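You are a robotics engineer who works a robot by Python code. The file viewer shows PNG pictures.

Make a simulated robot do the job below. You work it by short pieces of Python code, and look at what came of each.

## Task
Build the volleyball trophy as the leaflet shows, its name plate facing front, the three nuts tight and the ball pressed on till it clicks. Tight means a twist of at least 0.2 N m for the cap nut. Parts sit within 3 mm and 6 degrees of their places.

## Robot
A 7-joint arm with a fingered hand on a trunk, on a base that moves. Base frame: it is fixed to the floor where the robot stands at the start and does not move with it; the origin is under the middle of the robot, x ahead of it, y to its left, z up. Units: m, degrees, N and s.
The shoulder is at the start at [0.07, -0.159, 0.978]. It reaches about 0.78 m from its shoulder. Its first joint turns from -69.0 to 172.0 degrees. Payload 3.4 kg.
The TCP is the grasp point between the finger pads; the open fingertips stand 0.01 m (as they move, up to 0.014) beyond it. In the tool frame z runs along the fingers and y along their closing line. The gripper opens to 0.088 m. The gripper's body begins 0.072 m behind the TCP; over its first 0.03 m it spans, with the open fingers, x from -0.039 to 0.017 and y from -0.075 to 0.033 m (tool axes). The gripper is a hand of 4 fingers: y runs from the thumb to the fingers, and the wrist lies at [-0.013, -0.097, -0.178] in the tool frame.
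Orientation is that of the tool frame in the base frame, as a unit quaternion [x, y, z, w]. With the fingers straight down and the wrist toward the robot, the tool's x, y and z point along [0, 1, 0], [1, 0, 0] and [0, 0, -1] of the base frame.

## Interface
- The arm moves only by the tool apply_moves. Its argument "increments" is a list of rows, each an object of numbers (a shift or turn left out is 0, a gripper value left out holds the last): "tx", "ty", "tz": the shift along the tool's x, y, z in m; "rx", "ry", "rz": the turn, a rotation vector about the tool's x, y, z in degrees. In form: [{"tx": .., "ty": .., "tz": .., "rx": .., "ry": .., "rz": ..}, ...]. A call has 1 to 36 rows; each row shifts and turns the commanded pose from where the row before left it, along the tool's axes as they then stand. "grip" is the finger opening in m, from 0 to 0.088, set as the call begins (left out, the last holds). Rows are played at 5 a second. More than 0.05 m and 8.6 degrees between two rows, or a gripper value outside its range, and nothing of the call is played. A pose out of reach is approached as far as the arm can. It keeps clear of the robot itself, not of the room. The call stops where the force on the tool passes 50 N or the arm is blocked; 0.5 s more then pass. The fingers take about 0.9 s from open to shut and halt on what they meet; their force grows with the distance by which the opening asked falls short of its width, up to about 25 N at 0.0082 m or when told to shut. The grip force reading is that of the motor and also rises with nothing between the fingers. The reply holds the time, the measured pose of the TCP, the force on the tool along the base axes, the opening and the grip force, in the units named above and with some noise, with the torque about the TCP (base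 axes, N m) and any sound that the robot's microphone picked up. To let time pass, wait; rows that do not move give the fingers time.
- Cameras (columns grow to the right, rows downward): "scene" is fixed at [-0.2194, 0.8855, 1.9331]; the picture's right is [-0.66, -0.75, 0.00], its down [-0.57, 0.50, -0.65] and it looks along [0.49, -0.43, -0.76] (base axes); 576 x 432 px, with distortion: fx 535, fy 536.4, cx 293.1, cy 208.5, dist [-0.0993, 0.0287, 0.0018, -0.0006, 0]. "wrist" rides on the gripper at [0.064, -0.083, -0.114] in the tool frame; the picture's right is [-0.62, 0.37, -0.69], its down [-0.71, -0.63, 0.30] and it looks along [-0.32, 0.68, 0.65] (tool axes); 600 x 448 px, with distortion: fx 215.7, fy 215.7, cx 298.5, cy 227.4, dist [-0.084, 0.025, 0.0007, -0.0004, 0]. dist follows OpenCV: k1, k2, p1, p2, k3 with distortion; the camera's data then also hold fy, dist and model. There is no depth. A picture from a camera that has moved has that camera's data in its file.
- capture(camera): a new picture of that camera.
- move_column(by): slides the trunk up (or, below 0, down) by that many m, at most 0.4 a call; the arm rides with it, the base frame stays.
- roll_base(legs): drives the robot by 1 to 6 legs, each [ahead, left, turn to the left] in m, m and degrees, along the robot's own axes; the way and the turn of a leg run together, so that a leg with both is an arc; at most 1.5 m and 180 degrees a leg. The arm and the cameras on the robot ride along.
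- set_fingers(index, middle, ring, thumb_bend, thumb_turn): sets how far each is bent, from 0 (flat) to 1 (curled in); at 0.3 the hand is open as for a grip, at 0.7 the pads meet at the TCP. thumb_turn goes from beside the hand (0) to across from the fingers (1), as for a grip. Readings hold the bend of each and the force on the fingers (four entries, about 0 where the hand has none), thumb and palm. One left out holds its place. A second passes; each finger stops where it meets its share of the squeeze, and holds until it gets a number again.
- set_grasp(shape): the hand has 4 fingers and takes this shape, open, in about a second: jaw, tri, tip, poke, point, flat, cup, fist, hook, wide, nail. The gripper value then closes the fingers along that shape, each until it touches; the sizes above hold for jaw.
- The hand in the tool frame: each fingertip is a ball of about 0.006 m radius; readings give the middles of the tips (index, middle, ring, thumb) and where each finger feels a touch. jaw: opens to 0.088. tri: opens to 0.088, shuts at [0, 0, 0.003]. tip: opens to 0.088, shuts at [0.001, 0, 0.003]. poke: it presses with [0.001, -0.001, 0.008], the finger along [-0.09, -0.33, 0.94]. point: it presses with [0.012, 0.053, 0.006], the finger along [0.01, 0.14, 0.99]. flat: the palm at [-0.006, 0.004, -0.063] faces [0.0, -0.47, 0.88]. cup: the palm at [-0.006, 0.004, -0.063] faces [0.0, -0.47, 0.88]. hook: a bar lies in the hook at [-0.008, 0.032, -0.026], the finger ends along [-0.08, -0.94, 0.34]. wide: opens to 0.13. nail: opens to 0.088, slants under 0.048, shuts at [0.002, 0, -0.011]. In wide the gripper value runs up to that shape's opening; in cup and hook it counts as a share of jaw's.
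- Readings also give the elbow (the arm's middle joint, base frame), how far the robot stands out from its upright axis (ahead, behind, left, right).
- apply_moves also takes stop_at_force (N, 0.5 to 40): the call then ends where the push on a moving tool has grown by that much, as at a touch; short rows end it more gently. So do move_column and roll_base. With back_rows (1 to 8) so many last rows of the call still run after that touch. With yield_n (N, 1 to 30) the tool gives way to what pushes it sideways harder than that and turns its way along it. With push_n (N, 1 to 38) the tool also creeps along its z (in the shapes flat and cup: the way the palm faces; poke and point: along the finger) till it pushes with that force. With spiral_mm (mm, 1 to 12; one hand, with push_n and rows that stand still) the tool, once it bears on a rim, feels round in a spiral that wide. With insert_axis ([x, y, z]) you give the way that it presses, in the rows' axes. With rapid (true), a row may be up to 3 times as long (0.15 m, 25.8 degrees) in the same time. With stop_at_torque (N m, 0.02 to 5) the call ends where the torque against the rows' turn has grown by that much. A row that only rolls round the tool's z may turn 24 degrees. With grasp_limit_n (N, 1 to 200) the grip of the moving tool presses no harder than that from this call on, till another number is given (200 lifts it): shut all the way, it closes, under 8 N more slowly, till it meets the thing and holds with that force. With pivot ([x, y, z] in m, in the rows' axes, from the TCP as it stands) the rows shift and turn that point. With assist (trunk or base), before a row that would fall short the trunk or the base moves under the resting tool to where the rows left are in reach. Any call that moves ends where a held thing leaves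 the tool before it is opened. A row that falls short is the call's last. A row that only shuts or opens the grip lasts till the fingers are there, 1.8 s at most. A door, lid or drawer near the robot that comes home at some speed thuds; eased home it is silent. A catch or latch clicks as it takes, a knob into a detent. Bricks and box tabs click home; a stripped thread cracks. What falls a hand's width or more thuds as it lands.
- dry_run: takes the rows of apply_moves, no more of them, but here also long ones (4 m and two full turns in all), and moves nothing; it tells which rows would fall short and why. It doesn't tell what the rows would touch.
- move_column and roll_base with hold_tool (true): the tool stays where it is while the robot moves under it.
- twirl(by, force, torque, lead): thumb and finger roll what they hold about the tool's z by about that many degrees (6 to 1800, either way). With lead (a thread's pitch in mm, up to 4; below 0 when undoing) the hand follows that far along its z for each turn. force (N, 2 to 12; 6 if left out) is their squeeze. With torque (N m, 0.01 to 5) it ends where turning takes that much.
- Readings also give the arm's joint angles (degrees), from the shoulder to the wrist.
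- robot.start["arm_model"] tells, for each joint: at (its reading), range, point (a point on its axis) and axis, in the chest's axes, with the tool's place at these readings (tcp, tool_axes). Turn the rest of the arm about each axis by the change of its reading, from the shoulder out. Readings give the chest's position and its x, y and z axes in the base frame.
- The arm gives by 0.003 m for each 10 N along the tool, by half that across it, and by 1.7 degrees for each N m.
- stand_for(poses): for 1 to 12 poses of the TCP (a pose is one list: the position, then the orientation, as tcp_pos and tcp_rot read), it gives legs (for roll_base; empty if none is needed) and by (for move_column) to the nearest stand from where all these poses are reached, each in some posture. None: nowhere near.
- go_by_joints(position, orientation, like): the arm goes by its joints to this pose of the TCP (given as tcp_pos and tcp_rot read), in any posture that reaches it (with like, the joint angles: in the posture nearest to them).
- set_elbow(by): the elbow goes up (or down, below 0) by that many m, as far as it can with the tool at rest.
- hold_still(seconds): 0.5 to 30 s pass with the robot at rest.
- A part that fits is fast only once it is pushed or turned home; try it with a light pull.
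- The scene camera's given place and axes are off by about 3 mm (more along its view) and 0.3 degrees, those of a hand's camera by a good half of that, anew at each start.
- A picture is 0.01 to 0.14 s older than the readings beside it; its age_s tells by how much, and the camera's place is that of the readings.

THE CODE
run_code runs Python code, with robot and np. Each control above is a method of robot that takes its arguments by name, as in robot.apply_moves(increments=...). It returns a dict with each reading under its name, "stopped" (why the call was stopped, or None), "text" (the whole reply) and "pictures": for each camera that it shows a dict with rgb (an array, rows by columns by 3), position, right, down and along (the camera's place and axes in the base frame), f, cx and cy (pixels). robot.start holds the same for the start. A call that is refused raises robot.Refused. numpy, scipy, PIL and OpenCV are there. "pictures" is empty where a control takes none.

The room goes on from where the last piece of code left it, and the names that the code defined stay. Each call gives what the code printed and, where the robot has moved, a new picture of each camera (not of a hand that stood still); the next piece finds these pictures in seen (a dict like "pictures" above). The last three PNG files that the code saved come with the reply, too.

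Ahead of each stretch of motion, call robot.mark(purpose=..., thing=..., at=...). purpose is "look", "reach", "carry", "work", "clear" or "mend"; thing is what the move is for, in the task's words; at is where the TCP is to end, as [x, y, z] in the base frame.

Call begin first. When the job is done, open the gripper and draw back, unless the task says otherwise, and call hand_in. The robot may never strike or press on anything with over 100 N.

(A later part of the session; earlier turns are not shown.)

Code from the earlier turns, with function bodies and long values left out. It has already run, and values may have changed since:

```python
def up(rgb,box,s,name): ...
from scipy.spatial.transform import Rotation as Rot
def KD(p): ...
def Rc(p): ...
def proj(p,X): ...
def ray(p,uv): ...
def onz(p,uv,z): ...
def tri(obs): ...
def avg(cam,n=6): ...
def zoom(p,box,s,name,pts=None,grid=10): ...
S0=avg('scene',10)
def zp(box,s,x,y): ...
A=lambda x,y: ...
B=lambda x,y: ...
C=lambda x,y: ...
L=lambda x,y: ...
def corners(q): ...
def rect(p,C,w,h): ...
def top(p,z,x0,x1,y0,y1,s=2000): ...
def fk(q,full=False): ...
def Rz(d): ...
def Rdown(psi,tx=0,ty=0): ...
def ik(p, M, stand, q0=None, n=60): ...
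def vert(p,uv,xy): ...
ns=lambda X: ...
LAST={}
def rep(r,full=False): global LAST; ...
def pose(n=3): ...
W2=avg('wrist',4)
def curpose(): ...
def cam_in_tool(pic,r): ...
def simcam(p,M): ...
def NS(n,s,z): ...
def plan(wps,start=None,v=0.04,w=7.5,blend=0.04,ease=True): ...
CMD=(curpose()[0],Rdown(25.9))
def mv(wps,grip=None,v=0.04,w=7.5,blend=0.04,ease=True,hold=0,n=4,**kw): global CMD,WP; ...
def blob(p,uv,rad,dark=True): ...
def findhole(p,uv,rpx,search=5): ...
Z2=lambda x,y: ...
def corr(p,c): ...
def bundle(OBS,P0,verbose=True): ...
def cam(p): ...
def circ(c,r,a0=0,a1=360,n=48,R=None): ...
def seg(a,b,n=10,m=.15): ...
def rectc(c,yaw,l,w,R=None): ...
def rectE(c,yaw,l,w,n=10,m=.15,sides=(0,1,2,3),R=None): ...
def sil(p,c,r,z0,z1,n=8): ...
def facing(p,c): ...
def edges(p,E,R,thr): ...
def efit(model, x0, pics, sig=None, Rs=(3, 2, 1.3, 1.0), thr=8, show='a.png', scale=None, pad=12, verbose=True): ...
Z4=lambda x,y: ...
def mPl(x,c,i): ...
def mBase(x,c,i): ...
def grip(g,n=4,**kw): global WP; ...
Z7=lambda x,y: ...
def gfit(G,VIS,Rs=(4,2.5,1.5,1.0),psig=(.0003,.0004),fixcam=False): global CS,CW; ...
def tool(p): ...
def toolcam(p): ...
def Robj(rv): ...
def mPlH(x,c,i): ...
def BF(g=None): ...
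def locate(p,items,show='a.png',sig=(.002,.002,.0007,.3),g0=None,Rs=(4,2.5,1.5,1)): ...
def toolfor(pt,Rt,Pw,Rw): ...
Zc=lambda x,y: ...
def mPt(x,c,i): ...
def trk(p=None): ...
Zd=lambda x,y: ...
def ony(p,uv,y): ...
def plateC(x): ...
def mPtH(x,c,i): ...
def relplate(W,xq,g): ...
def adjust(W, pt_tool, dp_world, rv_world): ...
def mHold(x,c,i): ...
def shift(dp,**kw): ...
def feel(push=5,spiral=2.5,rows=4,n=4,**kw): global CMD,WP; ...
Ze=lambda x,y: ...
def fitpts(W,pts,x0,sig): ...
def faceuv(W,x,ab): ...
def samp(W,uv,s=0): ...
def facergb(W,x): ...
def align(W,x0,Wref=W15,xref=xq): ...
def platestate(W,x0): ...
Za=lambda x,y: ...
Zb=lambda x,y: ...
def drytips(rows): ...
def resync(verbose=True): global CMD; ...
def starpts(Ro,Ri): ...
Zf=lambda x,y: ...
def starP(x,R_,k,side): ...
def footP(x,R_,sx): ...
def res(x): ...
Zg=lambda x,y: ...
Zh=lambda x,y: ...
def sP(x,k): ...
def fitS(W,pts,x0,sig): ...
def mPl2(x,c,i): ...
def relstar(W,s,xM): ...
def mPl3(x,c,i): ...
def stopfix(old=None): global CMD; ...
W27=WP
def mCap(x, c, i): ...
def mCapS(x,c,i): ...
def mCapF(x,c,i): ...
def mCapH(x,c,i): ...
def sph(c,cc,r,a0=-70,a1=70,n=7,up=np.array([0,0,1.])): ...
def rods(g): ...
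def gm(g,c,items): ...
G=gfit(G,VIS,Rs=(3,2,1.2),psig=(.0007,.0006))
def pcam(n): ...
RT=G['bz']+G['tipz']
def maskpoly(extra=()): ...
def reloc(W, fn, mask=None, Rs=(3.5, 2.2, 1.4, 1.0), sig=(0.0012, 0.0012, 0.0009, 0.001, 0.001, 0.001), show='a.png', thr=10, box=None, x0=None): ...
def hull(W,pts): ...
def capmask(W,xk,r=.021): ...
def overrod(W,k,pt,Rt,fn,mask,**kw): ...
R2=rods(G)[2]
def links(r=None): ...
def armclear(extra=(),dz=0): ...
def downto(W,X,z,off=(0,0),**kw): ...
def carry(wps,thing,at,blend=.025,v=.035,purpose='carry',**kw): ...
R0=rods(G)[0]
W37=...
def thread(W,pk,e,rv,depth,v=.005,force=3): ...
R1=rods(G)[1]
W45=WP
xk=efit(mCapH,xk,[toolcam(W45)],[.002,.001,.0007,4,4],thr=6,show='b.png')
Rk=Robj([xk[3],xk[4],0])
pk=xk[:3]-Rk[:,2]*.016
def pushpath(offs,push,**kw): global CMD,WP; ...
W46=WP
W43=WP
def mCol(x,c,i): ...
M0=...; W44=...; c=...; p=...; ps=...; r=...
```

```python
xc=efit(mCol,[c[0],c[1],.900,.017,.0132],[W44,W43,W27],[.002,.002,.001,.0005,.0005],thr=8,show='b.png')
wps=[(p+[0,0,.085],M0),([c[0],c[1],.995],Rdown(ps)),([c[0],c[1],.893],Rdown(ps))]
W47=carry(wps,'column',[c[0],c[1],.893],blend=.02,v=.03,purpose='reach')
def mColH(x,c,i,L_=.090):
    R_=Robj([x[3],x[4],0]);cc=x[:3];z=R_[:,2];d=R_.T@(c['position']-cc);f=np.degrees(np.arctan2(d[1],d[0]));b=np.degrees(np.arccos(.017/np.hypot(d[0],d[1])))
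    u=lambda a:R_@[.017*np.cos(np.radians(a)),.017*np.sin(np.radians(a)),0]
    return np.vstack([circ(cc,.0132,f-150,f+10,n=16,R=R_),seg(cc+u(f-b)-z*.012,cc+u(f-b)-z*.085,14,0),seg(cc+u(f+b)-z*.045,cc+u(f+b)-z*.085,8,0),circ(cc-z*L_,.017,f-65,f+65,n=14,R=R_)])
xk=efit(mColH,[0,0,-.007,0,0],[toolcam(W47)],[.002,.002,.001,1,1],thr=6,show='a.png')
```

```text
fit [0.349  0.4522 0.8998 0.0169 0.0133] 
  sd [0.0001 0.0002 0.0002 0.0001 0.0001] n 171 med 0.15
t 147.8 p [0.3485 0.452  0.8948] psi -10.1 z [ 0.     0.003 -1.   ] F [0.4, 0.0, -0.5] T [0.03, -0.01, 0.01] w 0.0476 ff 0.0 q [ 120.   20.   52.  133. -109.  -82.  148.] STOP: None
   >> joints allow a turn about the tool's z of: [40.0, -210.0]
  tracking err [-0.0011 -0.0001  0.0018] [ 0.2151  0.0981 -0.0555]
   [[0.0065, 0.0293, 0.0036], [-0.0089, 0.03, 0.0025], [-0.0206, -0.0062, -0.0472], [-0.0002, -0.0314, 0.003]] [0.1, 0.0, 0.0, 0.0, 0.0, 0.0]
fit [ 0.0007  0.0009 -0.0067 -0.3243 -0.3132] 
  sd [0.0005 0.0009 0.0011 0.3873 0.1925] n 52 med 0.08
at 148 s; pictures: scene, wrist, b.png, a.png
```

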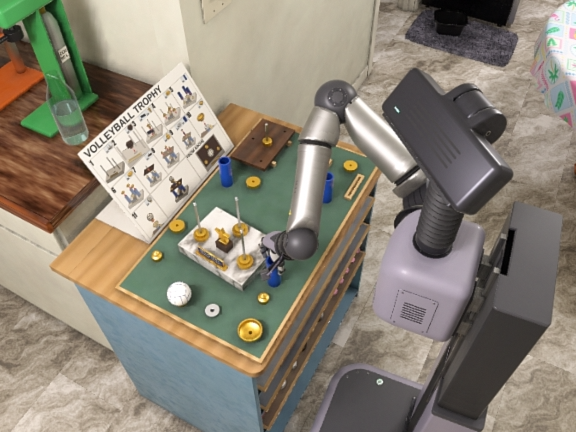

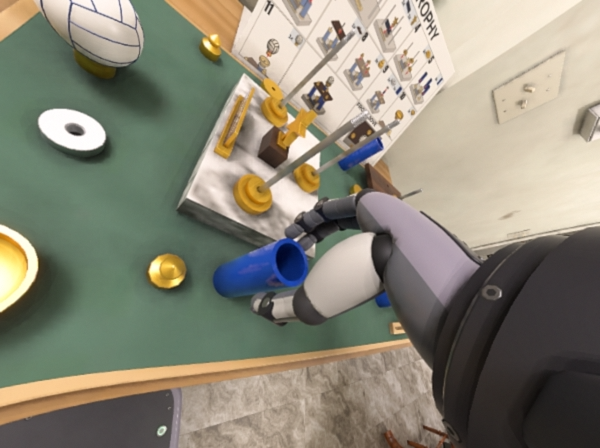

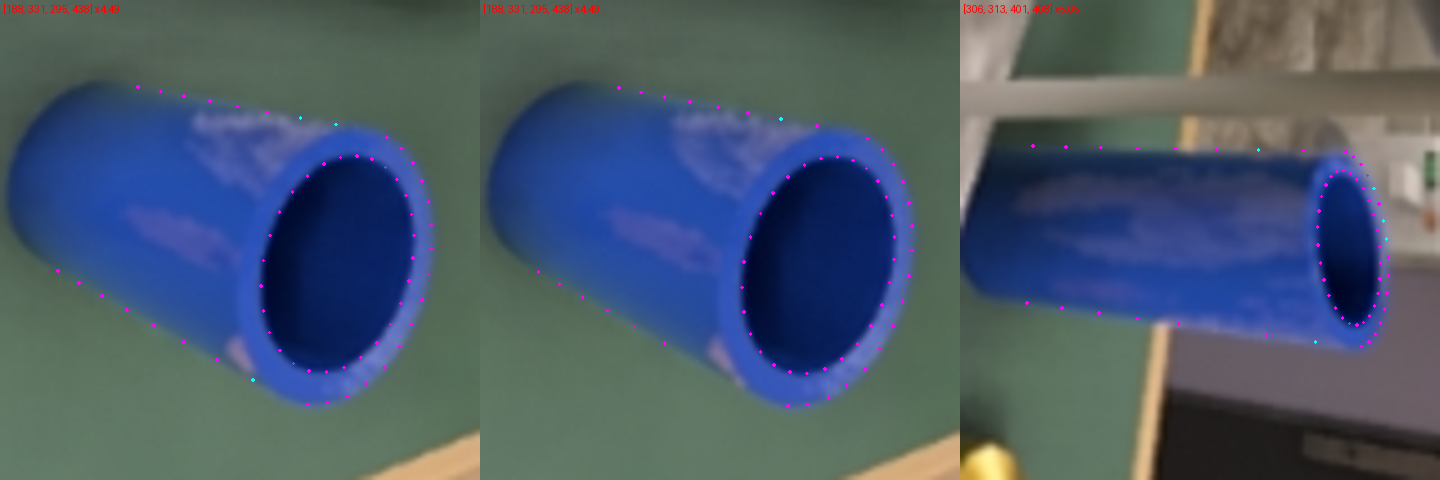

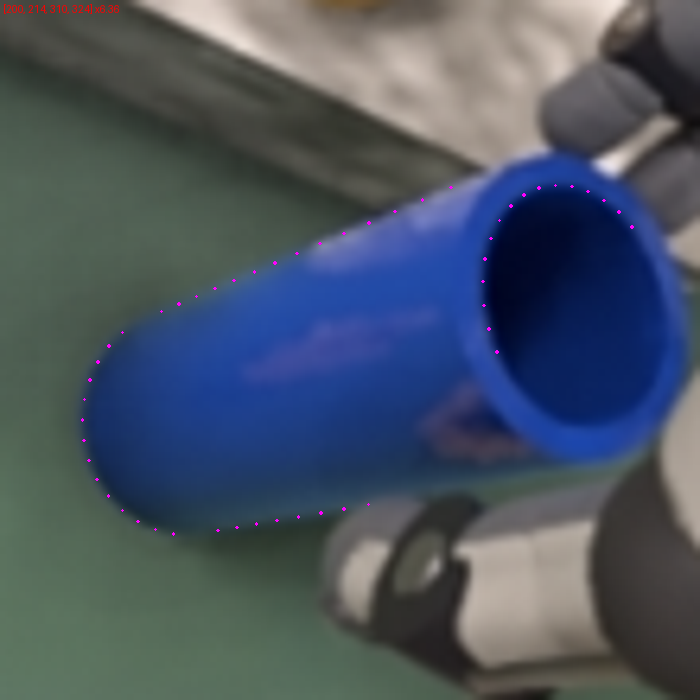

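```python
def closeat(off,lim,hold=6):
    p,M0=CMD;mv([(p+M0@np.array(off),M0)],grip=0.0,hold=hold,grasp_limit_n=lim,ease=False);print('  ',LAST['fingertips'],LAST['finger forces']);return WP
W48=closeat([.0006,.001,.001],14)
xk=efit(mColH,[0,-.0005,-.007,0,0],[toolcam(W48)],[.002,.001,.001,3,3],thr=6,show='a.png')
def colpt(xk):
    Rk=Robj([xk[3],xk[4],0]);return xk[:3]-Rk[:,2]*.090,Rk
def colmask(W,xk):
    pk,Rk=colpt(xk);return maskpoly([hull(W,np.vstack([circ(pk,.018),circ(xk[:3],.018)]))])
def lowcap(c,k,a0=-100,a1=100):
    X=rods(G)[k];f=facing(c,X);return np.vstack([circ(X+[0,0,.010],.020,f+a0,f+a1,n=20),circ(X,.020,f-50,f+50,n=8),circ(X+[0,0,.016],.013,f-80,f+80,n=12)])
assert max(abs(xk[3]),abs(xk[4]))<2 and min(LAST['finger forces'][:2])>2
p,M0=CMD;pk,Rk=colpt(xk);of=M0@pk*[1,1,0]
W49=carry([(p+[0,0,.19],M0),(np.r_[R1[:2],1.085]-of,M0),(np.r_[R1[:2],.953]-of,M0)],'column',[R1[0],R1[1],.935],blend=.015,v=.03)
xk=efit(mColH,xk,[toolcam(W49)],[.002,.001,.001,3,3],thr=6,show='a.png');pk,Rk=colpt(xk)
e,rv=overrod(W49,1,pk,Rk,lambda c:np.vstack([gm(G,c,['base123','rod0','tip0','cf1']),lowcap(c,1),lowcap(c,0)]),colmask(W49,xk),show='b.png')
```

```text
t 149.7 p [0.3487 0.4526 0.8924] psi -10.0 z [ 0.     0.003 -1.   ] F [-0.1, -0.1, 0.3] T [0.0, -0.01, -0.03] w 0.026 ff 14.2 q [ 120.   20.   52.  133. -109.  -82.  147.] STOP: None
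   >> mean force: [0.07, -0.1, 0.12]
   >> touch: [[0.0059, 0.0146, 0.0034], [-0.0056, 0.0151, 0.0027], -, [-0.0003, -0.0172, 0.0016]]
   >> joints allow a turn about the tool's z of: [40.0, -210.0]
   [[0.0075, 0.018, 0.0032], [-0.008, 0.0184, 0.0027], [-0.0214, -0.0062, -0.0521], [-0.0002, -0.0212, 0.0016]] [6.0, 7.0, 0.1, 0.0, 12.7, 0.0]
fit [ 0.0004 -0.0005 -0.0083 -0.1201 -0.3699] 
  sd [0.0004 0.0007 0.0009 0.324  0.1815] n 52 med 0.06
t 153.4 p [0.4218 0.4836 0.9522] psi -10.1 z [ 0.     0.006 -1.   ] F [0.4, -0.8, -0.5] T [0.0, 0.02, -0.02] w 0.0256 ff 14.0 q [ 124.   25.   56.  119. -103.  -81.  127.] STOP: None
   >> touch: [[0.0052, 0.0149, 0.0022], [-0.005, 0.015, 0.0029], -, [-0.0002, -0.0166, 0.0019]]
   >> joints allow a turn about the tool's z of: [120.0, -270.0]
  tracking err [ 0.0002 -0.0001 -0.0009] [ 0.2179  0.0429 -0.071 ]
   [[0.0075, 0.018, 0.0032], [-0.0069, 0.0182, 0.002], [-0.0215, -0.0031, -0.0556], [-0.0002, -0.0212, 0.0016]] [6.1, 6.8, 0.0, 0.1, 12.0, 0.0]
fit [ 0.0006 -0.0007 -0.0085 -0.1841 -0.4242] 
  sd [0.0004 0.0007 0.0008 0.3512 0.2247] n 49 med 0.17
  reloc [-0.0009 -0.0009  0.0001 -0.0002  0.0002  0.0007] sd [0.0002 0.0002 0.0003] n 128 / 171 med 0.17
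  rel rod tip [-0.0008 -0.0006 -0.1055] tilt [-0.2431 -0.054   0.    ]
at 153 s; pictures: scene, wrist, a.png, b.png
```

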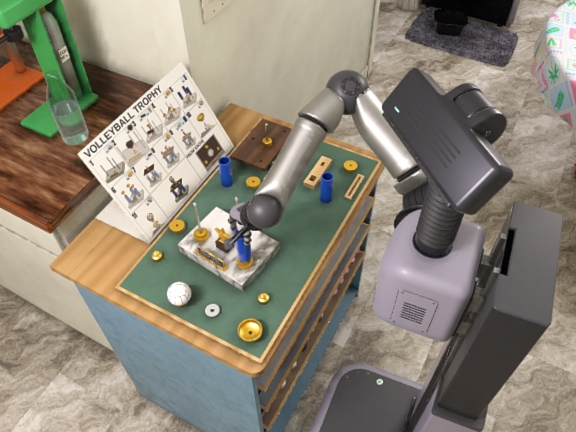

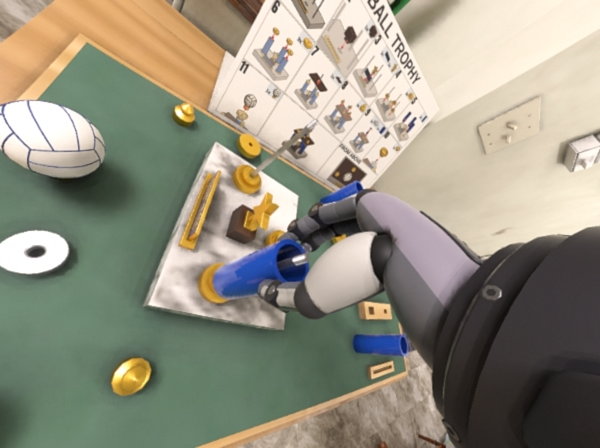

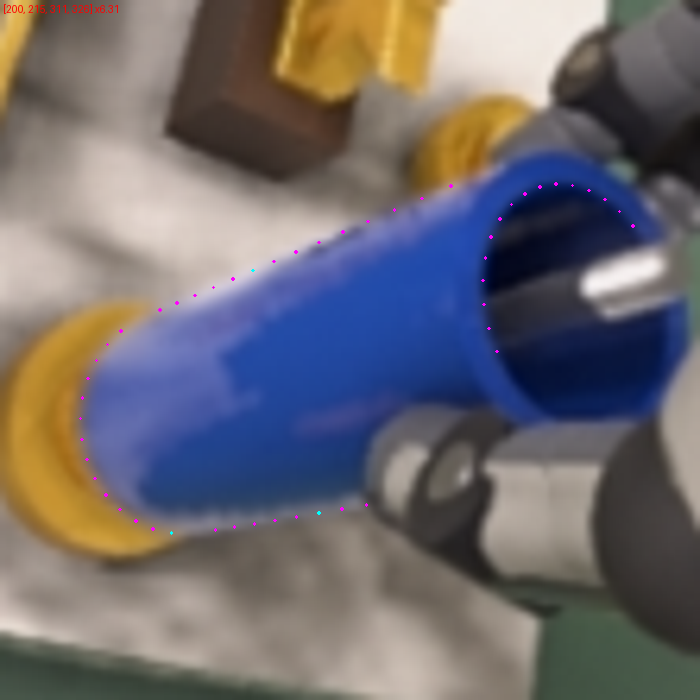

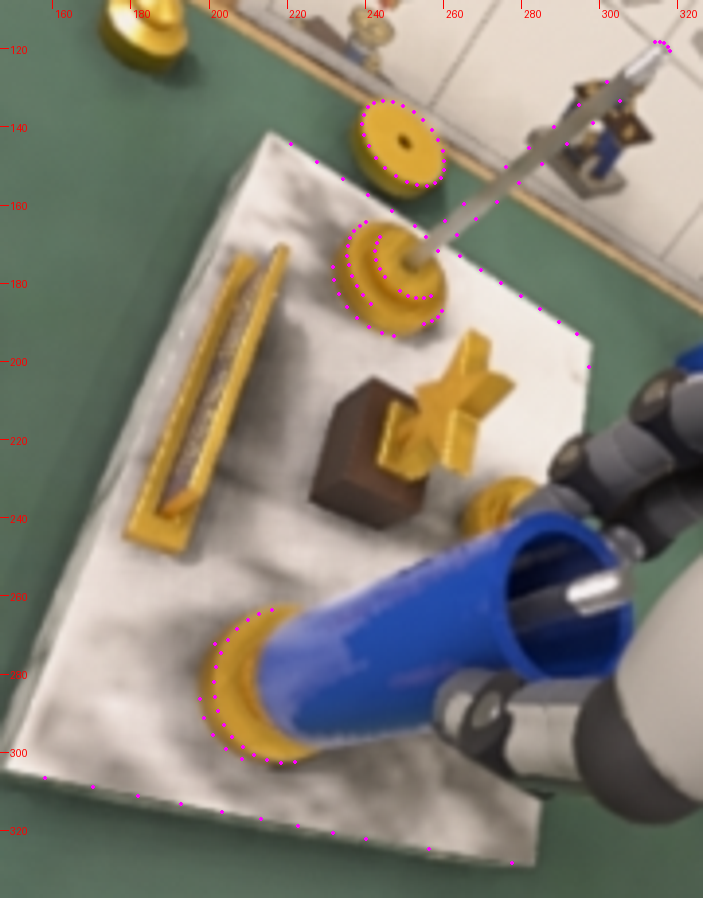

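```python
def seat(W,pk,e,rv,zseat,pre=.010,force=3.5,over=.003,v=.003):
    h=RT+e[2]-zseat
    p1,M1=adjust(W,pk,np.array([-e[0],-e[1],min(0,pre-h)]),-rv*.7);zs=CMD[0][2]-h
    z0=tool(W)[0][2]-h
    mv([(p1,M1),([p1[0],p1[1],zs-over],M1)],v=v,blend=.001,ease=False,stop_at_force=force);stopfix(M1)
    print('  ',LAST['finger forces'],'above seat',round(tool(WP)[0][2]-z0,4),round(LAST['tcp_pos'][2]-z0,4));return WP
W50=seat(W49,pk,e,rv,G['bz']+.010)
xk=efit(mColH,xk,[toolcam(W50)],[.002,.001,.001,3,3],thr=6,show='a.png');pk,Rk=colpt(xk)
e,rv=overrod(W50,1,pk,Rk,lambda c:np.vstack([gm(G,c,['base123','rod0','tip0','cf1']),lowcap(c,1),lowcap(c,0)]),colmask(W50,xk),show=None);print('bottom z',RT+e[2])
```

```text
t 155.3 p [0.4216 0.4835 0.9334] psi -10.0 z [ 0.002  0.004 -1.   ] F [0.0, -0.1, 2.5] T [0.0, 0.01, -0.01] w 0.0258 ff 13.7 q [ 121.   24.   55.  119. -106.  -80.  128.] STOP: None
   >> touch: [[0.0064, 0.0146, 0.0023], [-0.0048, 0.0153, 0.0031], -, [-0.0002, -0.0175, 0.0021]]
   >> joints allow a turn about the tool's z of: [120.0, -80.0]
   [7.3, 6.8, 0.1, 0.0, 13.0, 0.0] above seat 0.0014 -0.0
fit [ 0.0004 -0.0008 -0.0087 -0.1528 -0.3152] 
  sd [0.0004 0.0006 0.0008 0.3048 0.2078] n 51 med 0.11
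  reloc [ 0.0003  0.0002 -0.001   0.0004  0.0002  0.0002] sd [0.0002 0.0002 0.0003] n 114 / 171 med 0.17
  rel rod tip [ 0.0003  0.0001 -0.1236] tilt [-0.1188 -0.0378  0.    ]
bottom z 0.8525828330397782
at 155 s; pictures: scene, wrist, a.png
```

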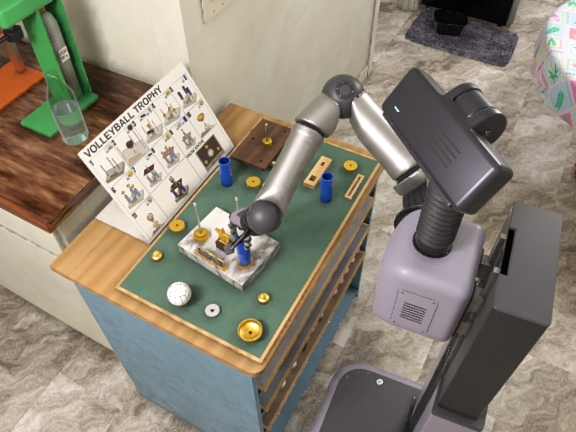

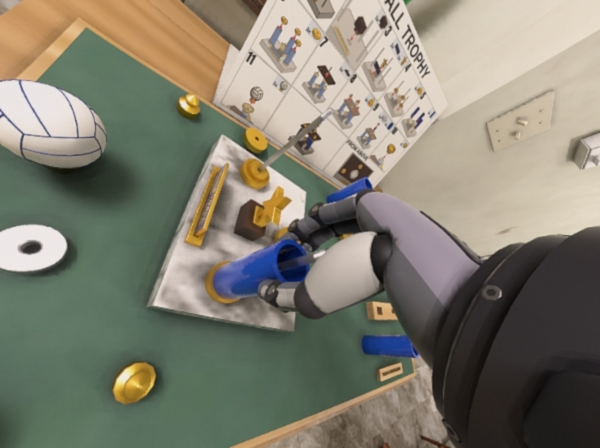

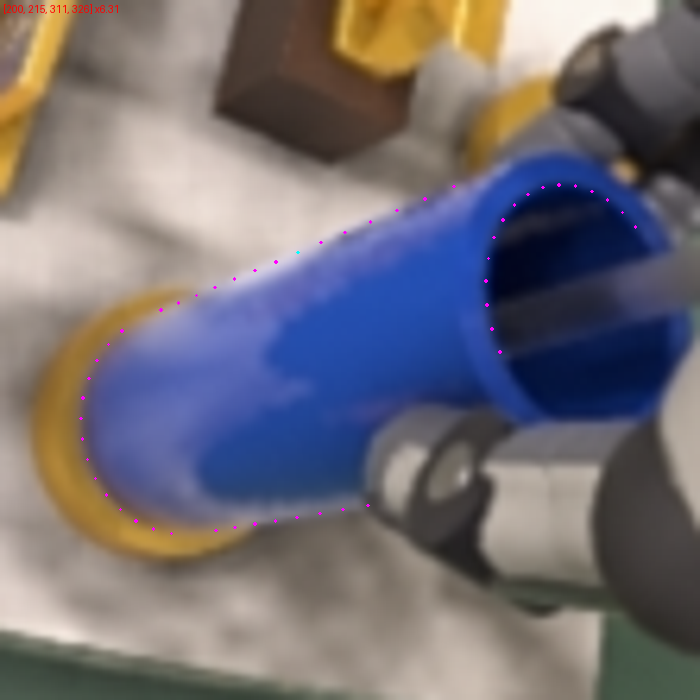

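```python
def release(thing,g,up=.08):
    p,M0=CMD;robot.mark(purpose='clear',thing=thing,at=(p+[0,0,up]).tolist());grip(g);return CMD
p,M0=release('column',.048)
c=np.array([G['c2x'],G['c2y']]);ps=0
W51=carry([(p+[0,0,.085],M0),([.47,.33,1.015],Rdown(-5)),([c[0],c[1]+.01,.97],Rdown(ps)),([c[0],c[1],.94],Rdown(ps)),([c[0],c[1],.893],Rdown(ps))],'column',[c[0],c[1],.893],blend=.02,v=.035,purpose='reach')
xk=efit(mColH,[0,0,-.007,0,0],[toolcam(W51)],[.002,.002,.0007,.5,.5],thr=6,show='a.png')
```

```text
t 156.8 p [0.4226 0.483  0.9312] psi -10.0 z [ 0.     0.003 -1.   ] F [0.0, -0.1, 1.2] T [0.01, 0.02, 0.02] w 0.0472 ff 0.0 q [ 121.   24.   55.  118. -106.  -80.  129.] STOP: None
   >> mean force: [0.0, 0.08, 1.01]
   >> joints allow a turn about the tool's z of: [120.0, -80.0]
  tips [[0.0065, 0.0298, 0.0033], [-0.007, 0.0302, 0.0031], [-0.0206, -0.0061, -0.0472], [-0.0002, -0.0312, 0.0019]] [0.0, 0.0, 0.0, 0.1, 0.1, 0.1]
t 161.2 p [0.4626 0.1702 0.8933] psi -0.2 z [ 0.     0.003 -1.   ] F [-0.6, -0.5, -0.7] T [0.04, -0.02, 0.02] w 0.0475 ff 0.0 q [ 136.  123.   42.  138. -138.  -78.   49.] STOP: None
   >> joints allow a turn about the tool's z of: [110.0, -220.0]
  tracking err [-0.0013  0.0001 -0.0002] [ 0.2546 -0.0162 -0.1783]
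   [[0.0065, 0.0298, 0.0033], [-0.007, 0.0302, 0.0031], [-0.0206, -0.0061, -0.0472], [-0.0002, -0.0312, 0.0019]] [0.0, 0.0, 0.0, 0.0, 0.0, 0.0]
fit [-0.0001  0.0007 -0.0069 -0.1648 -0.2333] 
  sd [0.0003 0.0005 0.0006 0.2664 0.1794] n 51 med 0.11
at 161 s; pictures: scene, wrist, a.png
```

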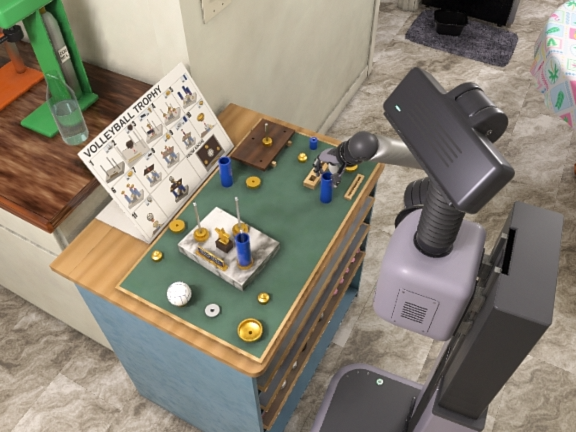

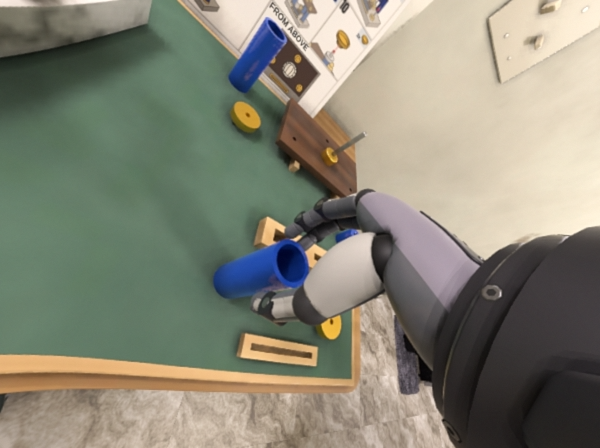

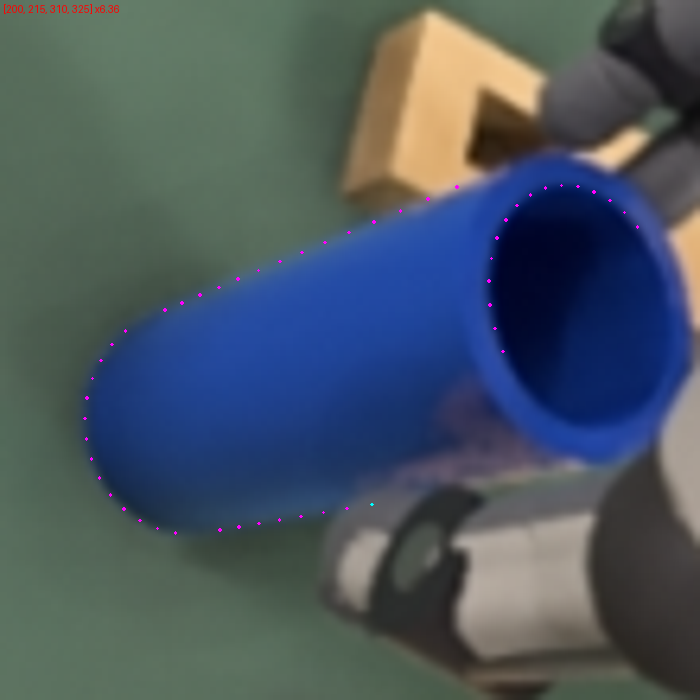

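```python
W52=closeat([0,.001,.001],14)
xk=efit(mColH,[0,-.0005,-.008,0,0],[toolcam(W52)],[.002,.001,.001,3,3],thr=6,show='a.png')
assert max(abs(xk[3]),abs(xk[4]))<2 and min(LAST['finger forces'][:2])>2
p,M0=CMD;pk,Rk=colpt(xk);of=M0@pk*[1,1,0]
W53=carry([(p+[0,0,.05],M0),([.51,.28,1.06],M0),(np.r_[R2[0],R2[1]-.04,1.09]-of,M0),(np.r_[R2[:2],1.088]-of,M0),(np.r_[R2[:2],.953]-of,M0)],'column',[R2[0],R2[1],.934],blend=.015,v=.03)
xk=efit(mColH,xk,[toolcam(W53)],[.002,.001,.001,3,3],thr=6,show='a.png');pk,Rk=colpt(xk)
fn2=lambda c:np.vstack([gm(G,c,['base123','rod0','tip0','cf1']),lowcap(c,2),lowcap(c,0)])
e,rv=overrod(W53,2,pk,Rk,fn2,colmask(W53,xk),show='b.png')
```

```text
t 163.1 p [0.4613 0.1718 0.8926] psi -0.3 z [ 0.     0.003 -1.   ] F [-0.2, 0.0, -0.5] T [0.0, -0.02, -0.01] w 0.0255 ff 13.8 q [ 136.  123.   42.  138. -138.  -78.   49.] STOP: None
   >> mean force: [0.08, -0.03, 0.26]
   >> touch: [[0.006, 0.0146, 0.0039], [-0.0059, 0.0154, 0.0035], -, [0.0003, -0.0166, 0.0019]]
   >> joints allow a turn about the tool's z of: [110.0, -220.0]
   [[0.0078, 0.019, 0.0033], [-0.0067, 0.0183, 0.0031], [-0.0217, -0.0059, -0.0513], [0.0006, -0.0208, 0.0019]] [6.4, 7.2, 0.0, 0.1, 13.4, 0.1]
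fit [ 0.0001 -0.0006 -0.0078 -0.1443 -0.2347] 
  sd [0.0003 0.0006 0.0007 0.2818 0.1755] n 51 med 0.07
t 168.1 p [0.5079 0.4342 0.9532] psi -0.2 z [ 0.     0.003 -1.   ] F [0.1, 0.9, -0.6] T [0.0, -0.03, 0.02] w 0.0251 ff 14.1 q [ 127.   40.   48.  115. -110.  -68.  104.] STOP: None
   >> touch: [[0.0063, 0.016, 0.0032], [-0.0051, 0.0152, 0.0034], -, [0.0009, -0.0168, 0.0024]]
   >> joints allow a turn about the tool's z of: [160.0, -230.0]
  tracking err [-0.001  -0.0004 -0.0007] [ 0.1506  0.0938 -0.3157]
   [[0.0078, 0.019, 0.0033], [-0.007, 0.0183, 0.0036], [-0.0217, -0.0037, -0.0558], [0.0011, -0.0201, 0.0019]] [6.9, 7.6, 0.0, 0.0, 13.4, 0.1]
fit [ 0.0002  0.0001 -0.0078  0.8549  0.065 ] 
  sd [0.0004 0.0007 0.0008 0.3566 0.2531] n 50 med 0.15
  reloc [ 0.0003  0.0003  0.001  -0.0008  0.0003  0.0007] sd [0.0002 0.0002 0.0002] n 133 / 171 med 0.14
  rel rod tip [-0.0018  0.0006 -0.105 ] tilt [ 0.1756  0.9633 -0.    ]
at 168 s; pictures: scene, wrist, a.png, b.png
```

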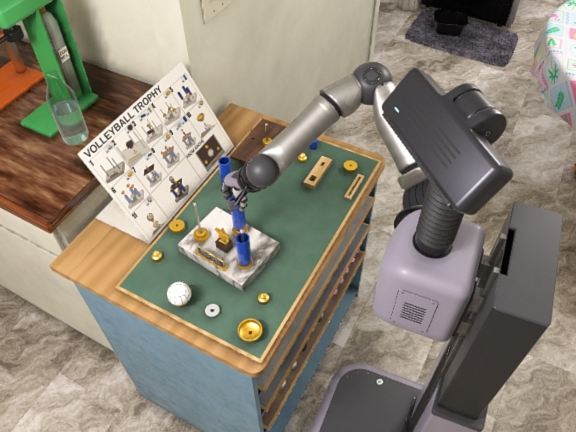

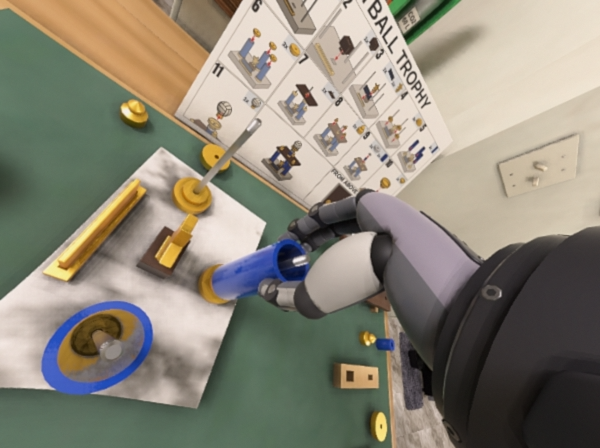

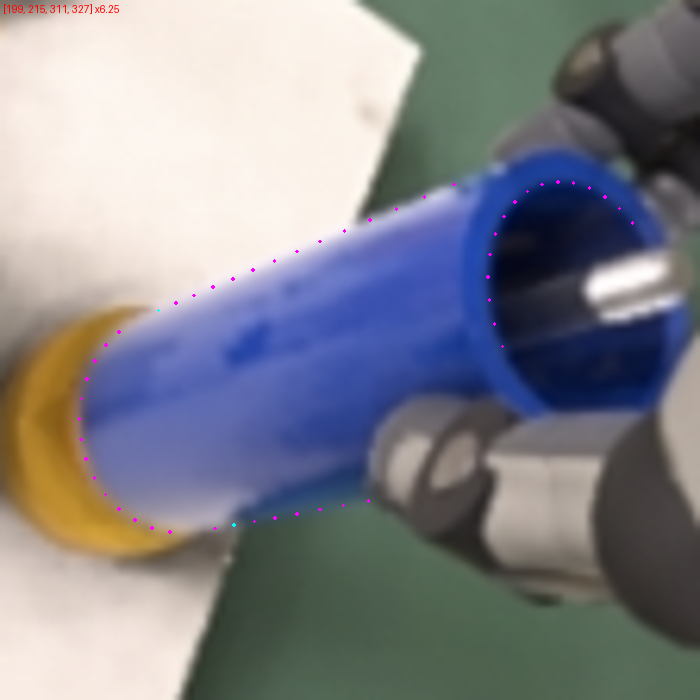

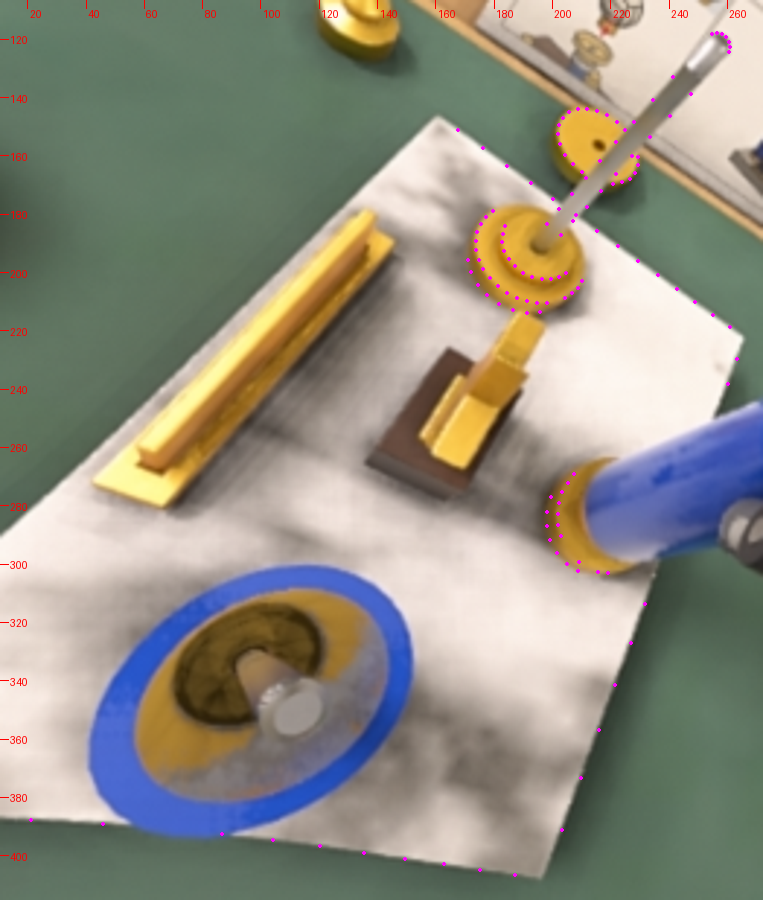

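```python
W54=seat(W53,pk,e,rv,G['bz']+.010)
xk=efit(mColH,xk,[toolcam(W54)],[.002,.001,.001,3,3],thr=6,show='a.png');pk,Rk=colpt(xk)
e,rv=overrod(W54,2,pk,Rk,fn2,colmask(W54,xk),show=None);print('bottom z',RT+e[2])
```

```text
t 170.6 p [0.509  0.4336 0.9351] psi -0.3 z [ 0.007 -0.001 -1.   ] F [0.4, -1.1, -0.4] T [-0.02, 0.03, 0.03] w 0.025 ff 13.3 q [ 125.   38.   46.  115. -113.  -67.  106.] STOP: stopped in row 8: the force on the tool changed by as much as was asked; the commanded pose now lies on the row's line, as far along as the tool got
   >> touch: [[0.0063, 0.0149, 0.0021], [-0.0056, 0.0158, 0.0034], -, [0.0001, -0.0165, 0.002]]
   >> joints allow a turn about the tool's z of: [160.0, -60.0]
   >> stopped in row 8: the force on the tool changed by as much as was asked; the commanded pose now lies on the row's line, as far along as the tool got
  resync [-0.0004 -0.0008 -0.0019] [ 0.052  -0.064  -0.0322] res 0.001
   [7.2, 7.8, 0.1, 0.1, 13.2, 0.0] above seat 0.0017 0.002
fit [ 0.0002 -0.0004 -0.0077  0.2694  0.0159] 
  sd [0.0004 0.0007 0.0009 0.3699 0.216 ] n 51 med 0.15
  reloc [ 0.0005 -0.0001 -0.0002 -0.0003 -0.0001 -0.0002] sd [0.0002 0.0002 0.0001] n 116 / 171 med 0.12
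  rel rod tip [-0.     -0.0002 -0.1239] tilt [-0.1797  0.1215  0.    ]
bottom z 0.8522710153107986
at 171 s; pictures: scene, wrist, a.png
```

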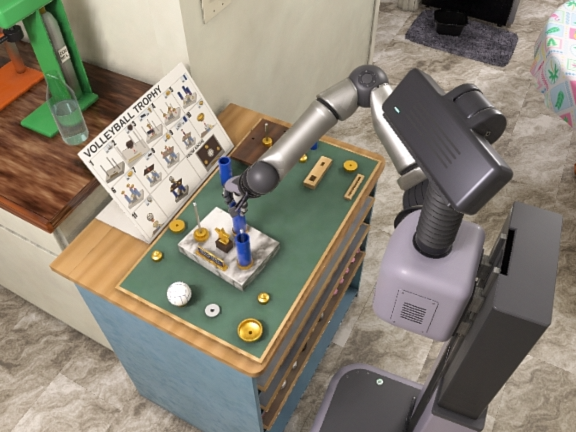

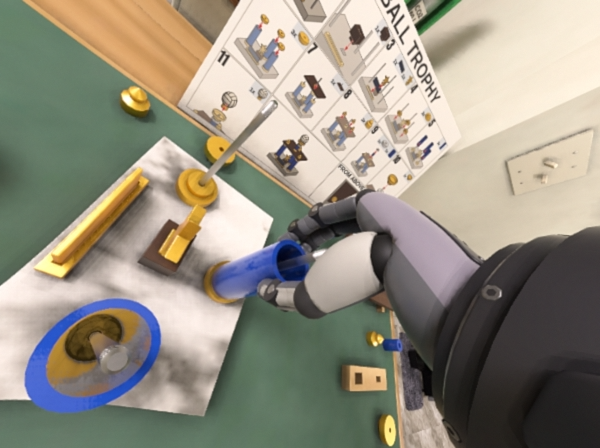

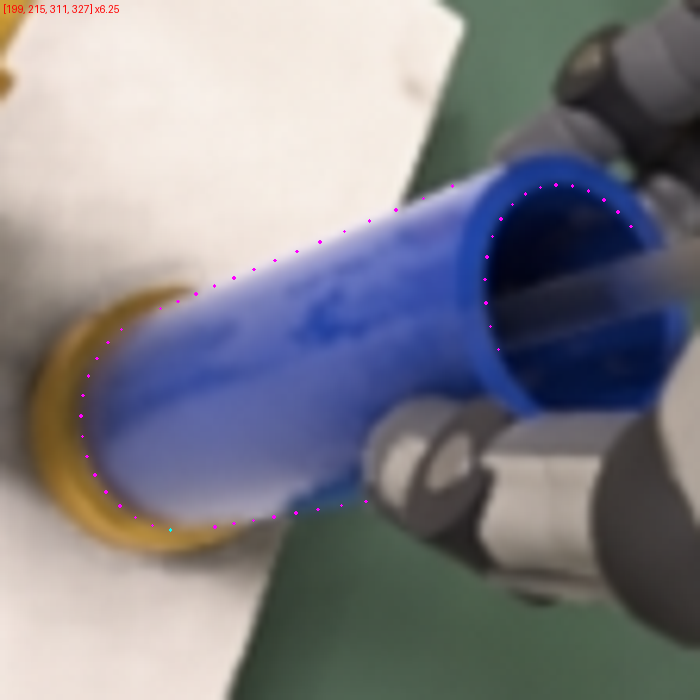

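```python
p,M0=release('column',.048)
c=np.array([G['c3x'],G['c3y']]);ps=12
W55=carry([(p+[0,0,.08],M0),([.63,.37,1.005],Rdown(8)),([c[0],c[1],.96],Rdown(ps)),([c[0],c[1],.893],Rdown(ps))],'column',[c[0],c[1],.893],blend=.02,v=.035,purpose='reach')
xk=efit(mColH,[0,0,-.007,0,0],[toolcam(W55)],[.002,.002,.0007,.5,.5],thr=6,show='a.png')
assert np.hypot(xk[0],xk[1])<.003
W56=closeat([xk[0]*.7,(xk[1]+.0005)*.7,.0005],14)
xk=efit(mColH,[0,-.0005,-.008,0,0],[toolcam(W56)],[.002,.001,.001,3,3],thr=6,show='a.png')
assert max(abs(xk[3]),abs(xk[4]))<2 and min(LAST['finger forces'][:2])>2
p,M0=CMD;pk,Rk=colpt(xk);of=M0@pk*[1,1,0]
W57=carry([(p+[0,0,.06],M0),([.64,.42,1.075],M0),(np.r_[R0[0]+.02,R0[1]-.025,1.09]-of,M0),(np.r_[R0[:2],1.088]-of,M0),(np.r_[R0[:2],.953]-of,M0)],'column',[R0[0],R0[1],.934],blend=.015,v=.03)
xk=efit(mColH,xk,[toolcam(W57)],[.002,.001,.001,3,3],thr=6,show='a.png');pk,Rk=colpt(xk)
fn0=lambda c:np.vstack([gm(G,c,['base23','cf1']),lowcap(c,0)])
e,rv=overrod(W57,0,pk,Rk,fn0,colmask(W57,xk),show='b.png')
```

```text
t 171.9 p [0.5092 0.4338 0.9319] psi -0.3 z [ 0.007 -0.001 -1.   ] F [0.6, -0.3, -0.6] T [0.03, 0.01, -0.03] w 0.0481 ff 0.1 q [ 125.   38.   46.  115. -113.  -66.  106.] STOP: None
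   >> mean force: [0.22, -0.05, 0.27]
   >> joints allow a turn about the tool's z of: [160.0, -60.0]
  tips [[0.007, 0.0299, 0.0026], [-0.0071, 0.0298, 0.003], [-0.021, -0.0061, -0.0477], [0.0002, -0.0314, 0.0028]] [0.0, 0.1, 0.0, 0.0, 0.1, 0.0]
t 175.0 p [0.6928 0.3413 0.8929] psi 11.9 z [-0.001  0.006 -1.   ] F [-0.1, -0.1, -0.5] T [-0.01, -0.01, 0.0] w 0.0482 ff 0.0 q [110.  45.  46.  74. -98. -38.  52.] STOP: None
   >> joints allow a turn about the tool's z of: [80.0, -60.0]
  tracking err [ 0.0011  0.     -0.0001] [ 0.3014  0.2602 -0.0204]
   [[0.007, 0.0299, 0.0026], [-0.0071, 0.0298, 0.003], [-0.0207, -0.0057, -0.0476], [0.0002, -0.0314, 0.0028]] [0.0, 0.0, 0.0, 0.0, 0.0, 0.0]
fit [-0.0004 -0.0001 -0.0069 -0.1438 -0.3552] 
  sd [0.0003 0.0006 0.0007 0.277  0.1892] n 51 med 0.1
t 178.1 p [0.6948 0.3415 0.8918] psi 11.9 z [-0.004  0.008 -1.   ] F [-0.7, 1.3, -0.5] T [0.02, -0.01, 0.04] w 0.0248 ff 13.8 q [109.  45.  46.  73. -97. -38.  52.] STOP: None
   >> mean force: [0.23, -0.08, -0.28]
   >> touch: [[0.0057, 0.0142, 0.0039], [-0.0061, 0.0138, 0.0026], -, [-0.0002, -0.0157, 0.0023]]
   >> joints allow a turn about the tool's z of: [80.0, -60.0]
   [[0.0074, 0.0184, 0.0037], [-0.0079, 0.0181, 0.003], [-0.0213, -0.0027, -0.0552], [-0.0002, -0.021, 0.0023]] [6.2, 6.6, 0.0, 0.1, 12.6, 0.0]
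fit [-0.0002 -0.0007 -0.0081  0.5463 -0.853 ] 
  sd [0.0003 0.0006 0.0007 0.2994 0.1799] n 52 med 0.07
t 182.2 p [0.5637 0.5201 0.9537] psi 11.9 z [-0.004  0.008 -1.   ] F [-0.4, 0.2, -0.2] T [-0.01, 0.0, -0.01] w 0.0244 ff 14.1 q [ 120.   25.   49.   90. -102.  -54.   85.] STOP: None
   >> touch: [[0.0061, 0.0143, 0.0025], [-0.0047, 0.0152, 0.0033], -, [0.0, -0.0173, 0.0024]]
   >> joints allow a turn about the tool's z of: [90.0, -120.0]
  tracking err [ 0.001   0.0014 -0.0002] [ 0.3174  0.1705 -0.051 ]
   [[0.0084, 0.018, 0.0027], [-0.0073, 0.0177, 0.0034], [-0.0213, -0.0027, -0.0552], [-0.0013, -0.0211, 0.0018]] [7.0, 7.4, 0.0, 0.1, 12.8, 0.0]
fit [ 0.0006 -0.0007 -0.0085  0.7751 -1.8733] 
  sd [0.0004 0.0008 0.001  0.3735 0.2421] n 50 med 0.15
  reloc [-0.0003 -0.0016  0.0003 -0.0006  0.     -0.0003] sd [0.0003 0.0003 0.0005] n 53 / 92 med 0.16
  rel rod tip [ 0.0004 -0.0008 -0.1045] tilt [-1.712   0.5434  0.    ]
at 182 s; pictures: scene, wrist, a.png, b.png
```

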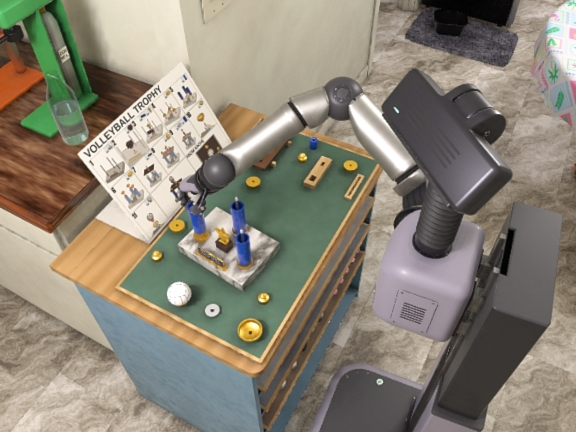

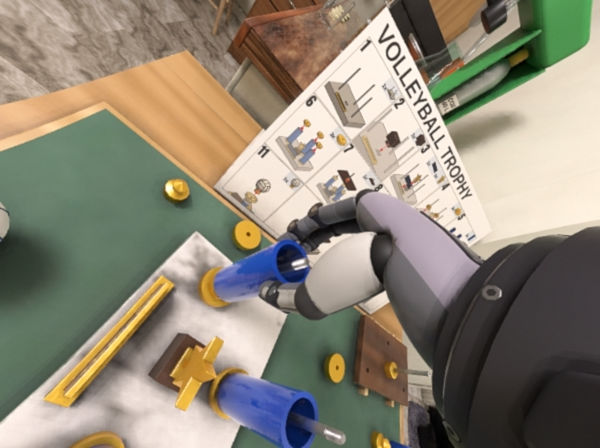

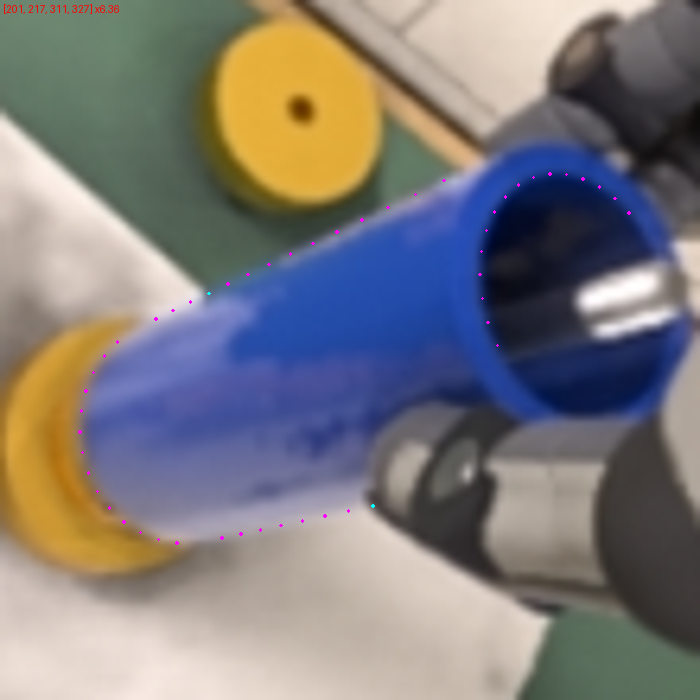

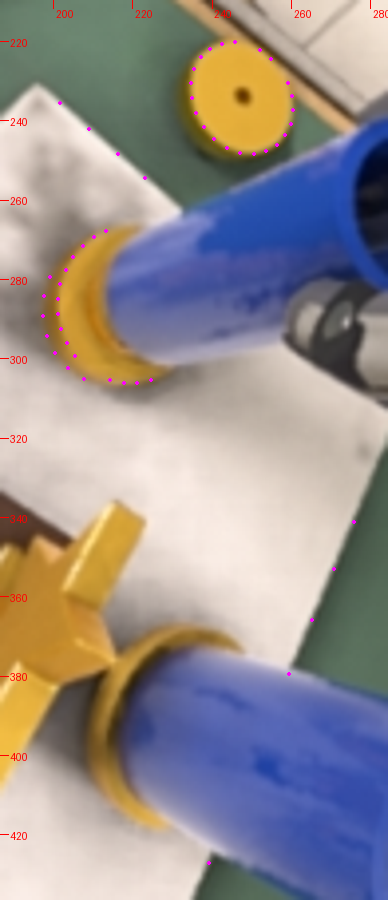

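```python
W58=seat(W57,pk,e,rv/.7*.9,G['bz']+.010)
xk=efit(mColH,xk,[toolcam(W58)],[.002,.001,.001,3,3],thr=6,show='a.png');pk,Rk=colpt(xk)
e,rv=overrod(W58,0,pk,Rk,fn0,colmask(W58,xk),show=None);print('bottom z',RT+e[2])
```

```text
t 184.6 p [0.5652 0.5186 0.9324] psi 12.0 z [ 0.004  0.027 -1.   ] F [-0.3, -0.6, -0.6] T [0.02, -0.01, 0.0] w 0.0256 ff 14.0 q [ 118.   25.   47.   92. -105.  -51.   89.] STOP: stopped in row 8: the force on the tool changed by as much as was asked; the commanded pose now lies on the row's line, as far along as the tool got
   >> touch: [[0.0055, 0.0147, 0.0032], [-0.0049, 0.0148, 0.0029], -, [0.0004, -0.0172, 0.0019]]
   >> joints allow a turn about the tool's z of: [90.0, -120.0]
   >> stopped in row 8: the force on the tool changed by as much as was asked; the commanded pose now lies on the row's line, as far along as the tool got
  resync [-0.0028 -0.0002  0.001 ] [ 0.0631  0.0046 -0.0396] res 0.001
   [8.5, 7.9, 0.0, 0.0, 13.7, 0.1] above seat -0.0001 -0.0007
fit [ 0.0006 -0.0011 -0.0087  0.5841 -2.014 ] 
  sd [0.0004 0.0008 0.0009 0.3703 0.2094] n 49 med 0.11
  reloc [ 0.0002  0.      0.0004 -0.0002 -0.      0.0001] sd [0.0003 0.0003 0.0004] n 43 / 92 med 0.11
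  rel rod tip [ 0.0003 -0.0007 -0.124 ] tilt [-0.6197  0.0524  0.    ]
bottom z 0.8521240437979254
at 185 s; pictures: scene, wrist, a.png
```

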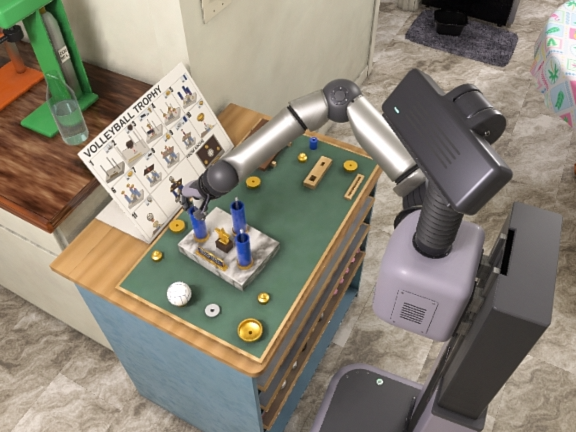

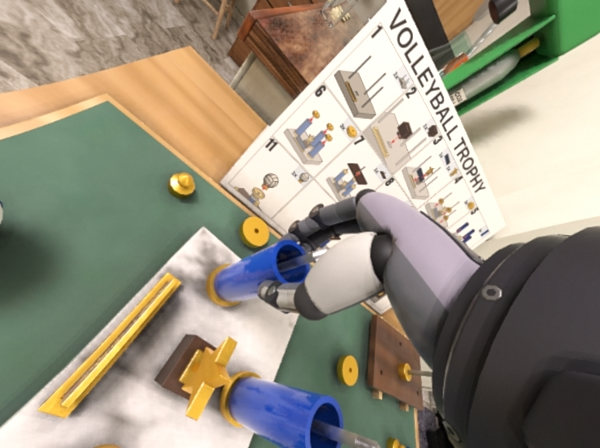

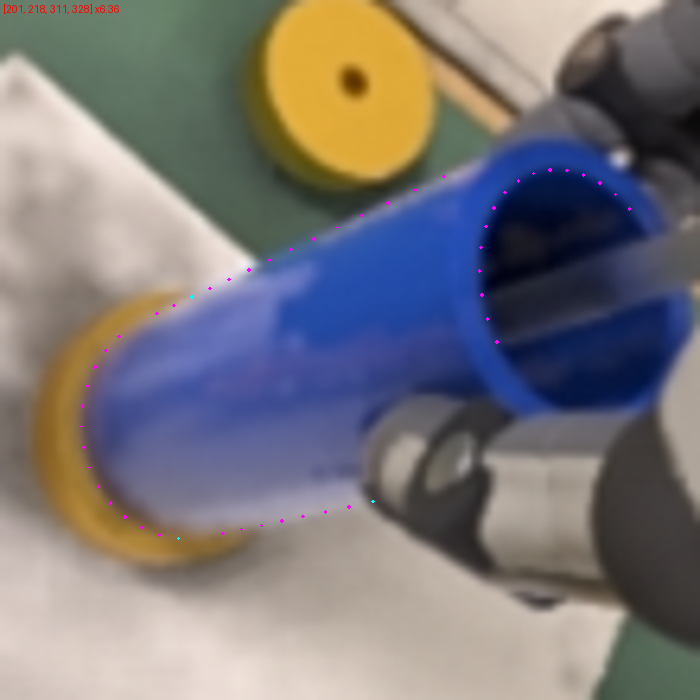

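```python
# leaflet plane from matched corners of its pictures in two views
def mLf(x,c,i):
    # bottom edge line of the sheet
    return seg(NS(x[0],.02,x[1]),NS(x[0],.33,x[1]),24,0)
for W_,u in [(W58,(222,180)),(W57,(216,187)),(W44,(216,92)),(W37,(207,199))]: pass
print(tri([(cam(W58),np.array([222,180.])),(cam(W37),np.array([207.5,199.])),(cam(S0),L(478,1135)),(cam(W2),Z2(783,268))]))
print(tri([(cam(W57),np.array([388,9.])),(cam(W37),np.array([359,48.])),(cam(S0),L(46,596)),(cam(W2),np.array([299,158.]))]))
c=np.array([G['cf1x'],G['cf1y']]);p,M0=CMD
for ps in (70,80,90):
    wps=[(p+[0,0,.08],Rdown(20)),([c[0]-.01,c[1],1.01],Rdown(ps)),([c[0],c[1],.97],Rdown(ps)),([c[0],c[1],.823],Rdown(ps))]
    rows,_=plan(wps,blend=.02);print(ps,len(rows),robot.dry_run(increments=rows)['text'])
print(robot.stand_for(poses=[[c[0],c[1],z,*Rot.from_matrix(Rdown(80)).as_quat()] for z in (.823,1.0)])['text'][:80])
```

```text
(array([0.6597, 0.6231, 0.8052]), [array([-1.8,  1.3]), array([-0.7, -0.6]), array([-0.2, -0.9]), array([ 0.6, -0. ])])
(array([0.7983, 0.6759, 1.0651]), [array([-0.7, -1.5]), array([-0.1,  1. ]), array([ 0.1, -0.6]), array([-0.2, -0. ])])
70 15 every row is in reach
fingertips at the last pose, as now bent (base frame): [[0.646, 0.56, 0.82], [0.659, 0.556, 0.82], [0.665, 0.531, 0.878], [0.639, 0.521, 0.821]]
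80 17 would fall short: row 16 (row 16: the arm is stretched; short by 0.014 m and 0.0 degrees; the last pose is in reach with the trunk moved by -0.05 m; with assist the robot looks for a place from which the rows are in reach)
fingertips at the last pose, as now bent (base frame): [[0.642, 0.56, 0.82], [0.656, 0.558, 0.82], [0.666, 0.535, 0.878], [0.642, 0.521, 0.821]]
90 18 would fall short: row 13, 16, 17 (row 13: the arm is stretched; short by 0.019 m and 1.0 degrees; no clear posture reaches the last pose from here; it does with the base 0.1 m ahead and 0.0 to the left; it does with the tool turned by [0.0, -30.0, 0.0] degrees about the base axes; with assist the robot looks for a place from which the rows are in reach)
fingertips at the last pose, as now bent (base frame): [[0.639, 0.559, 0.82], [0.653, 0.559, 0.82], [0.667, 0.538, 0.878], [0.646, 0.52, 0.821]]
legs: [[0.0, -0.15, 0.0], [0.0, 0.0, 60.0]]
by: 0.0
at 185 s; pictures: scene, wrist
```

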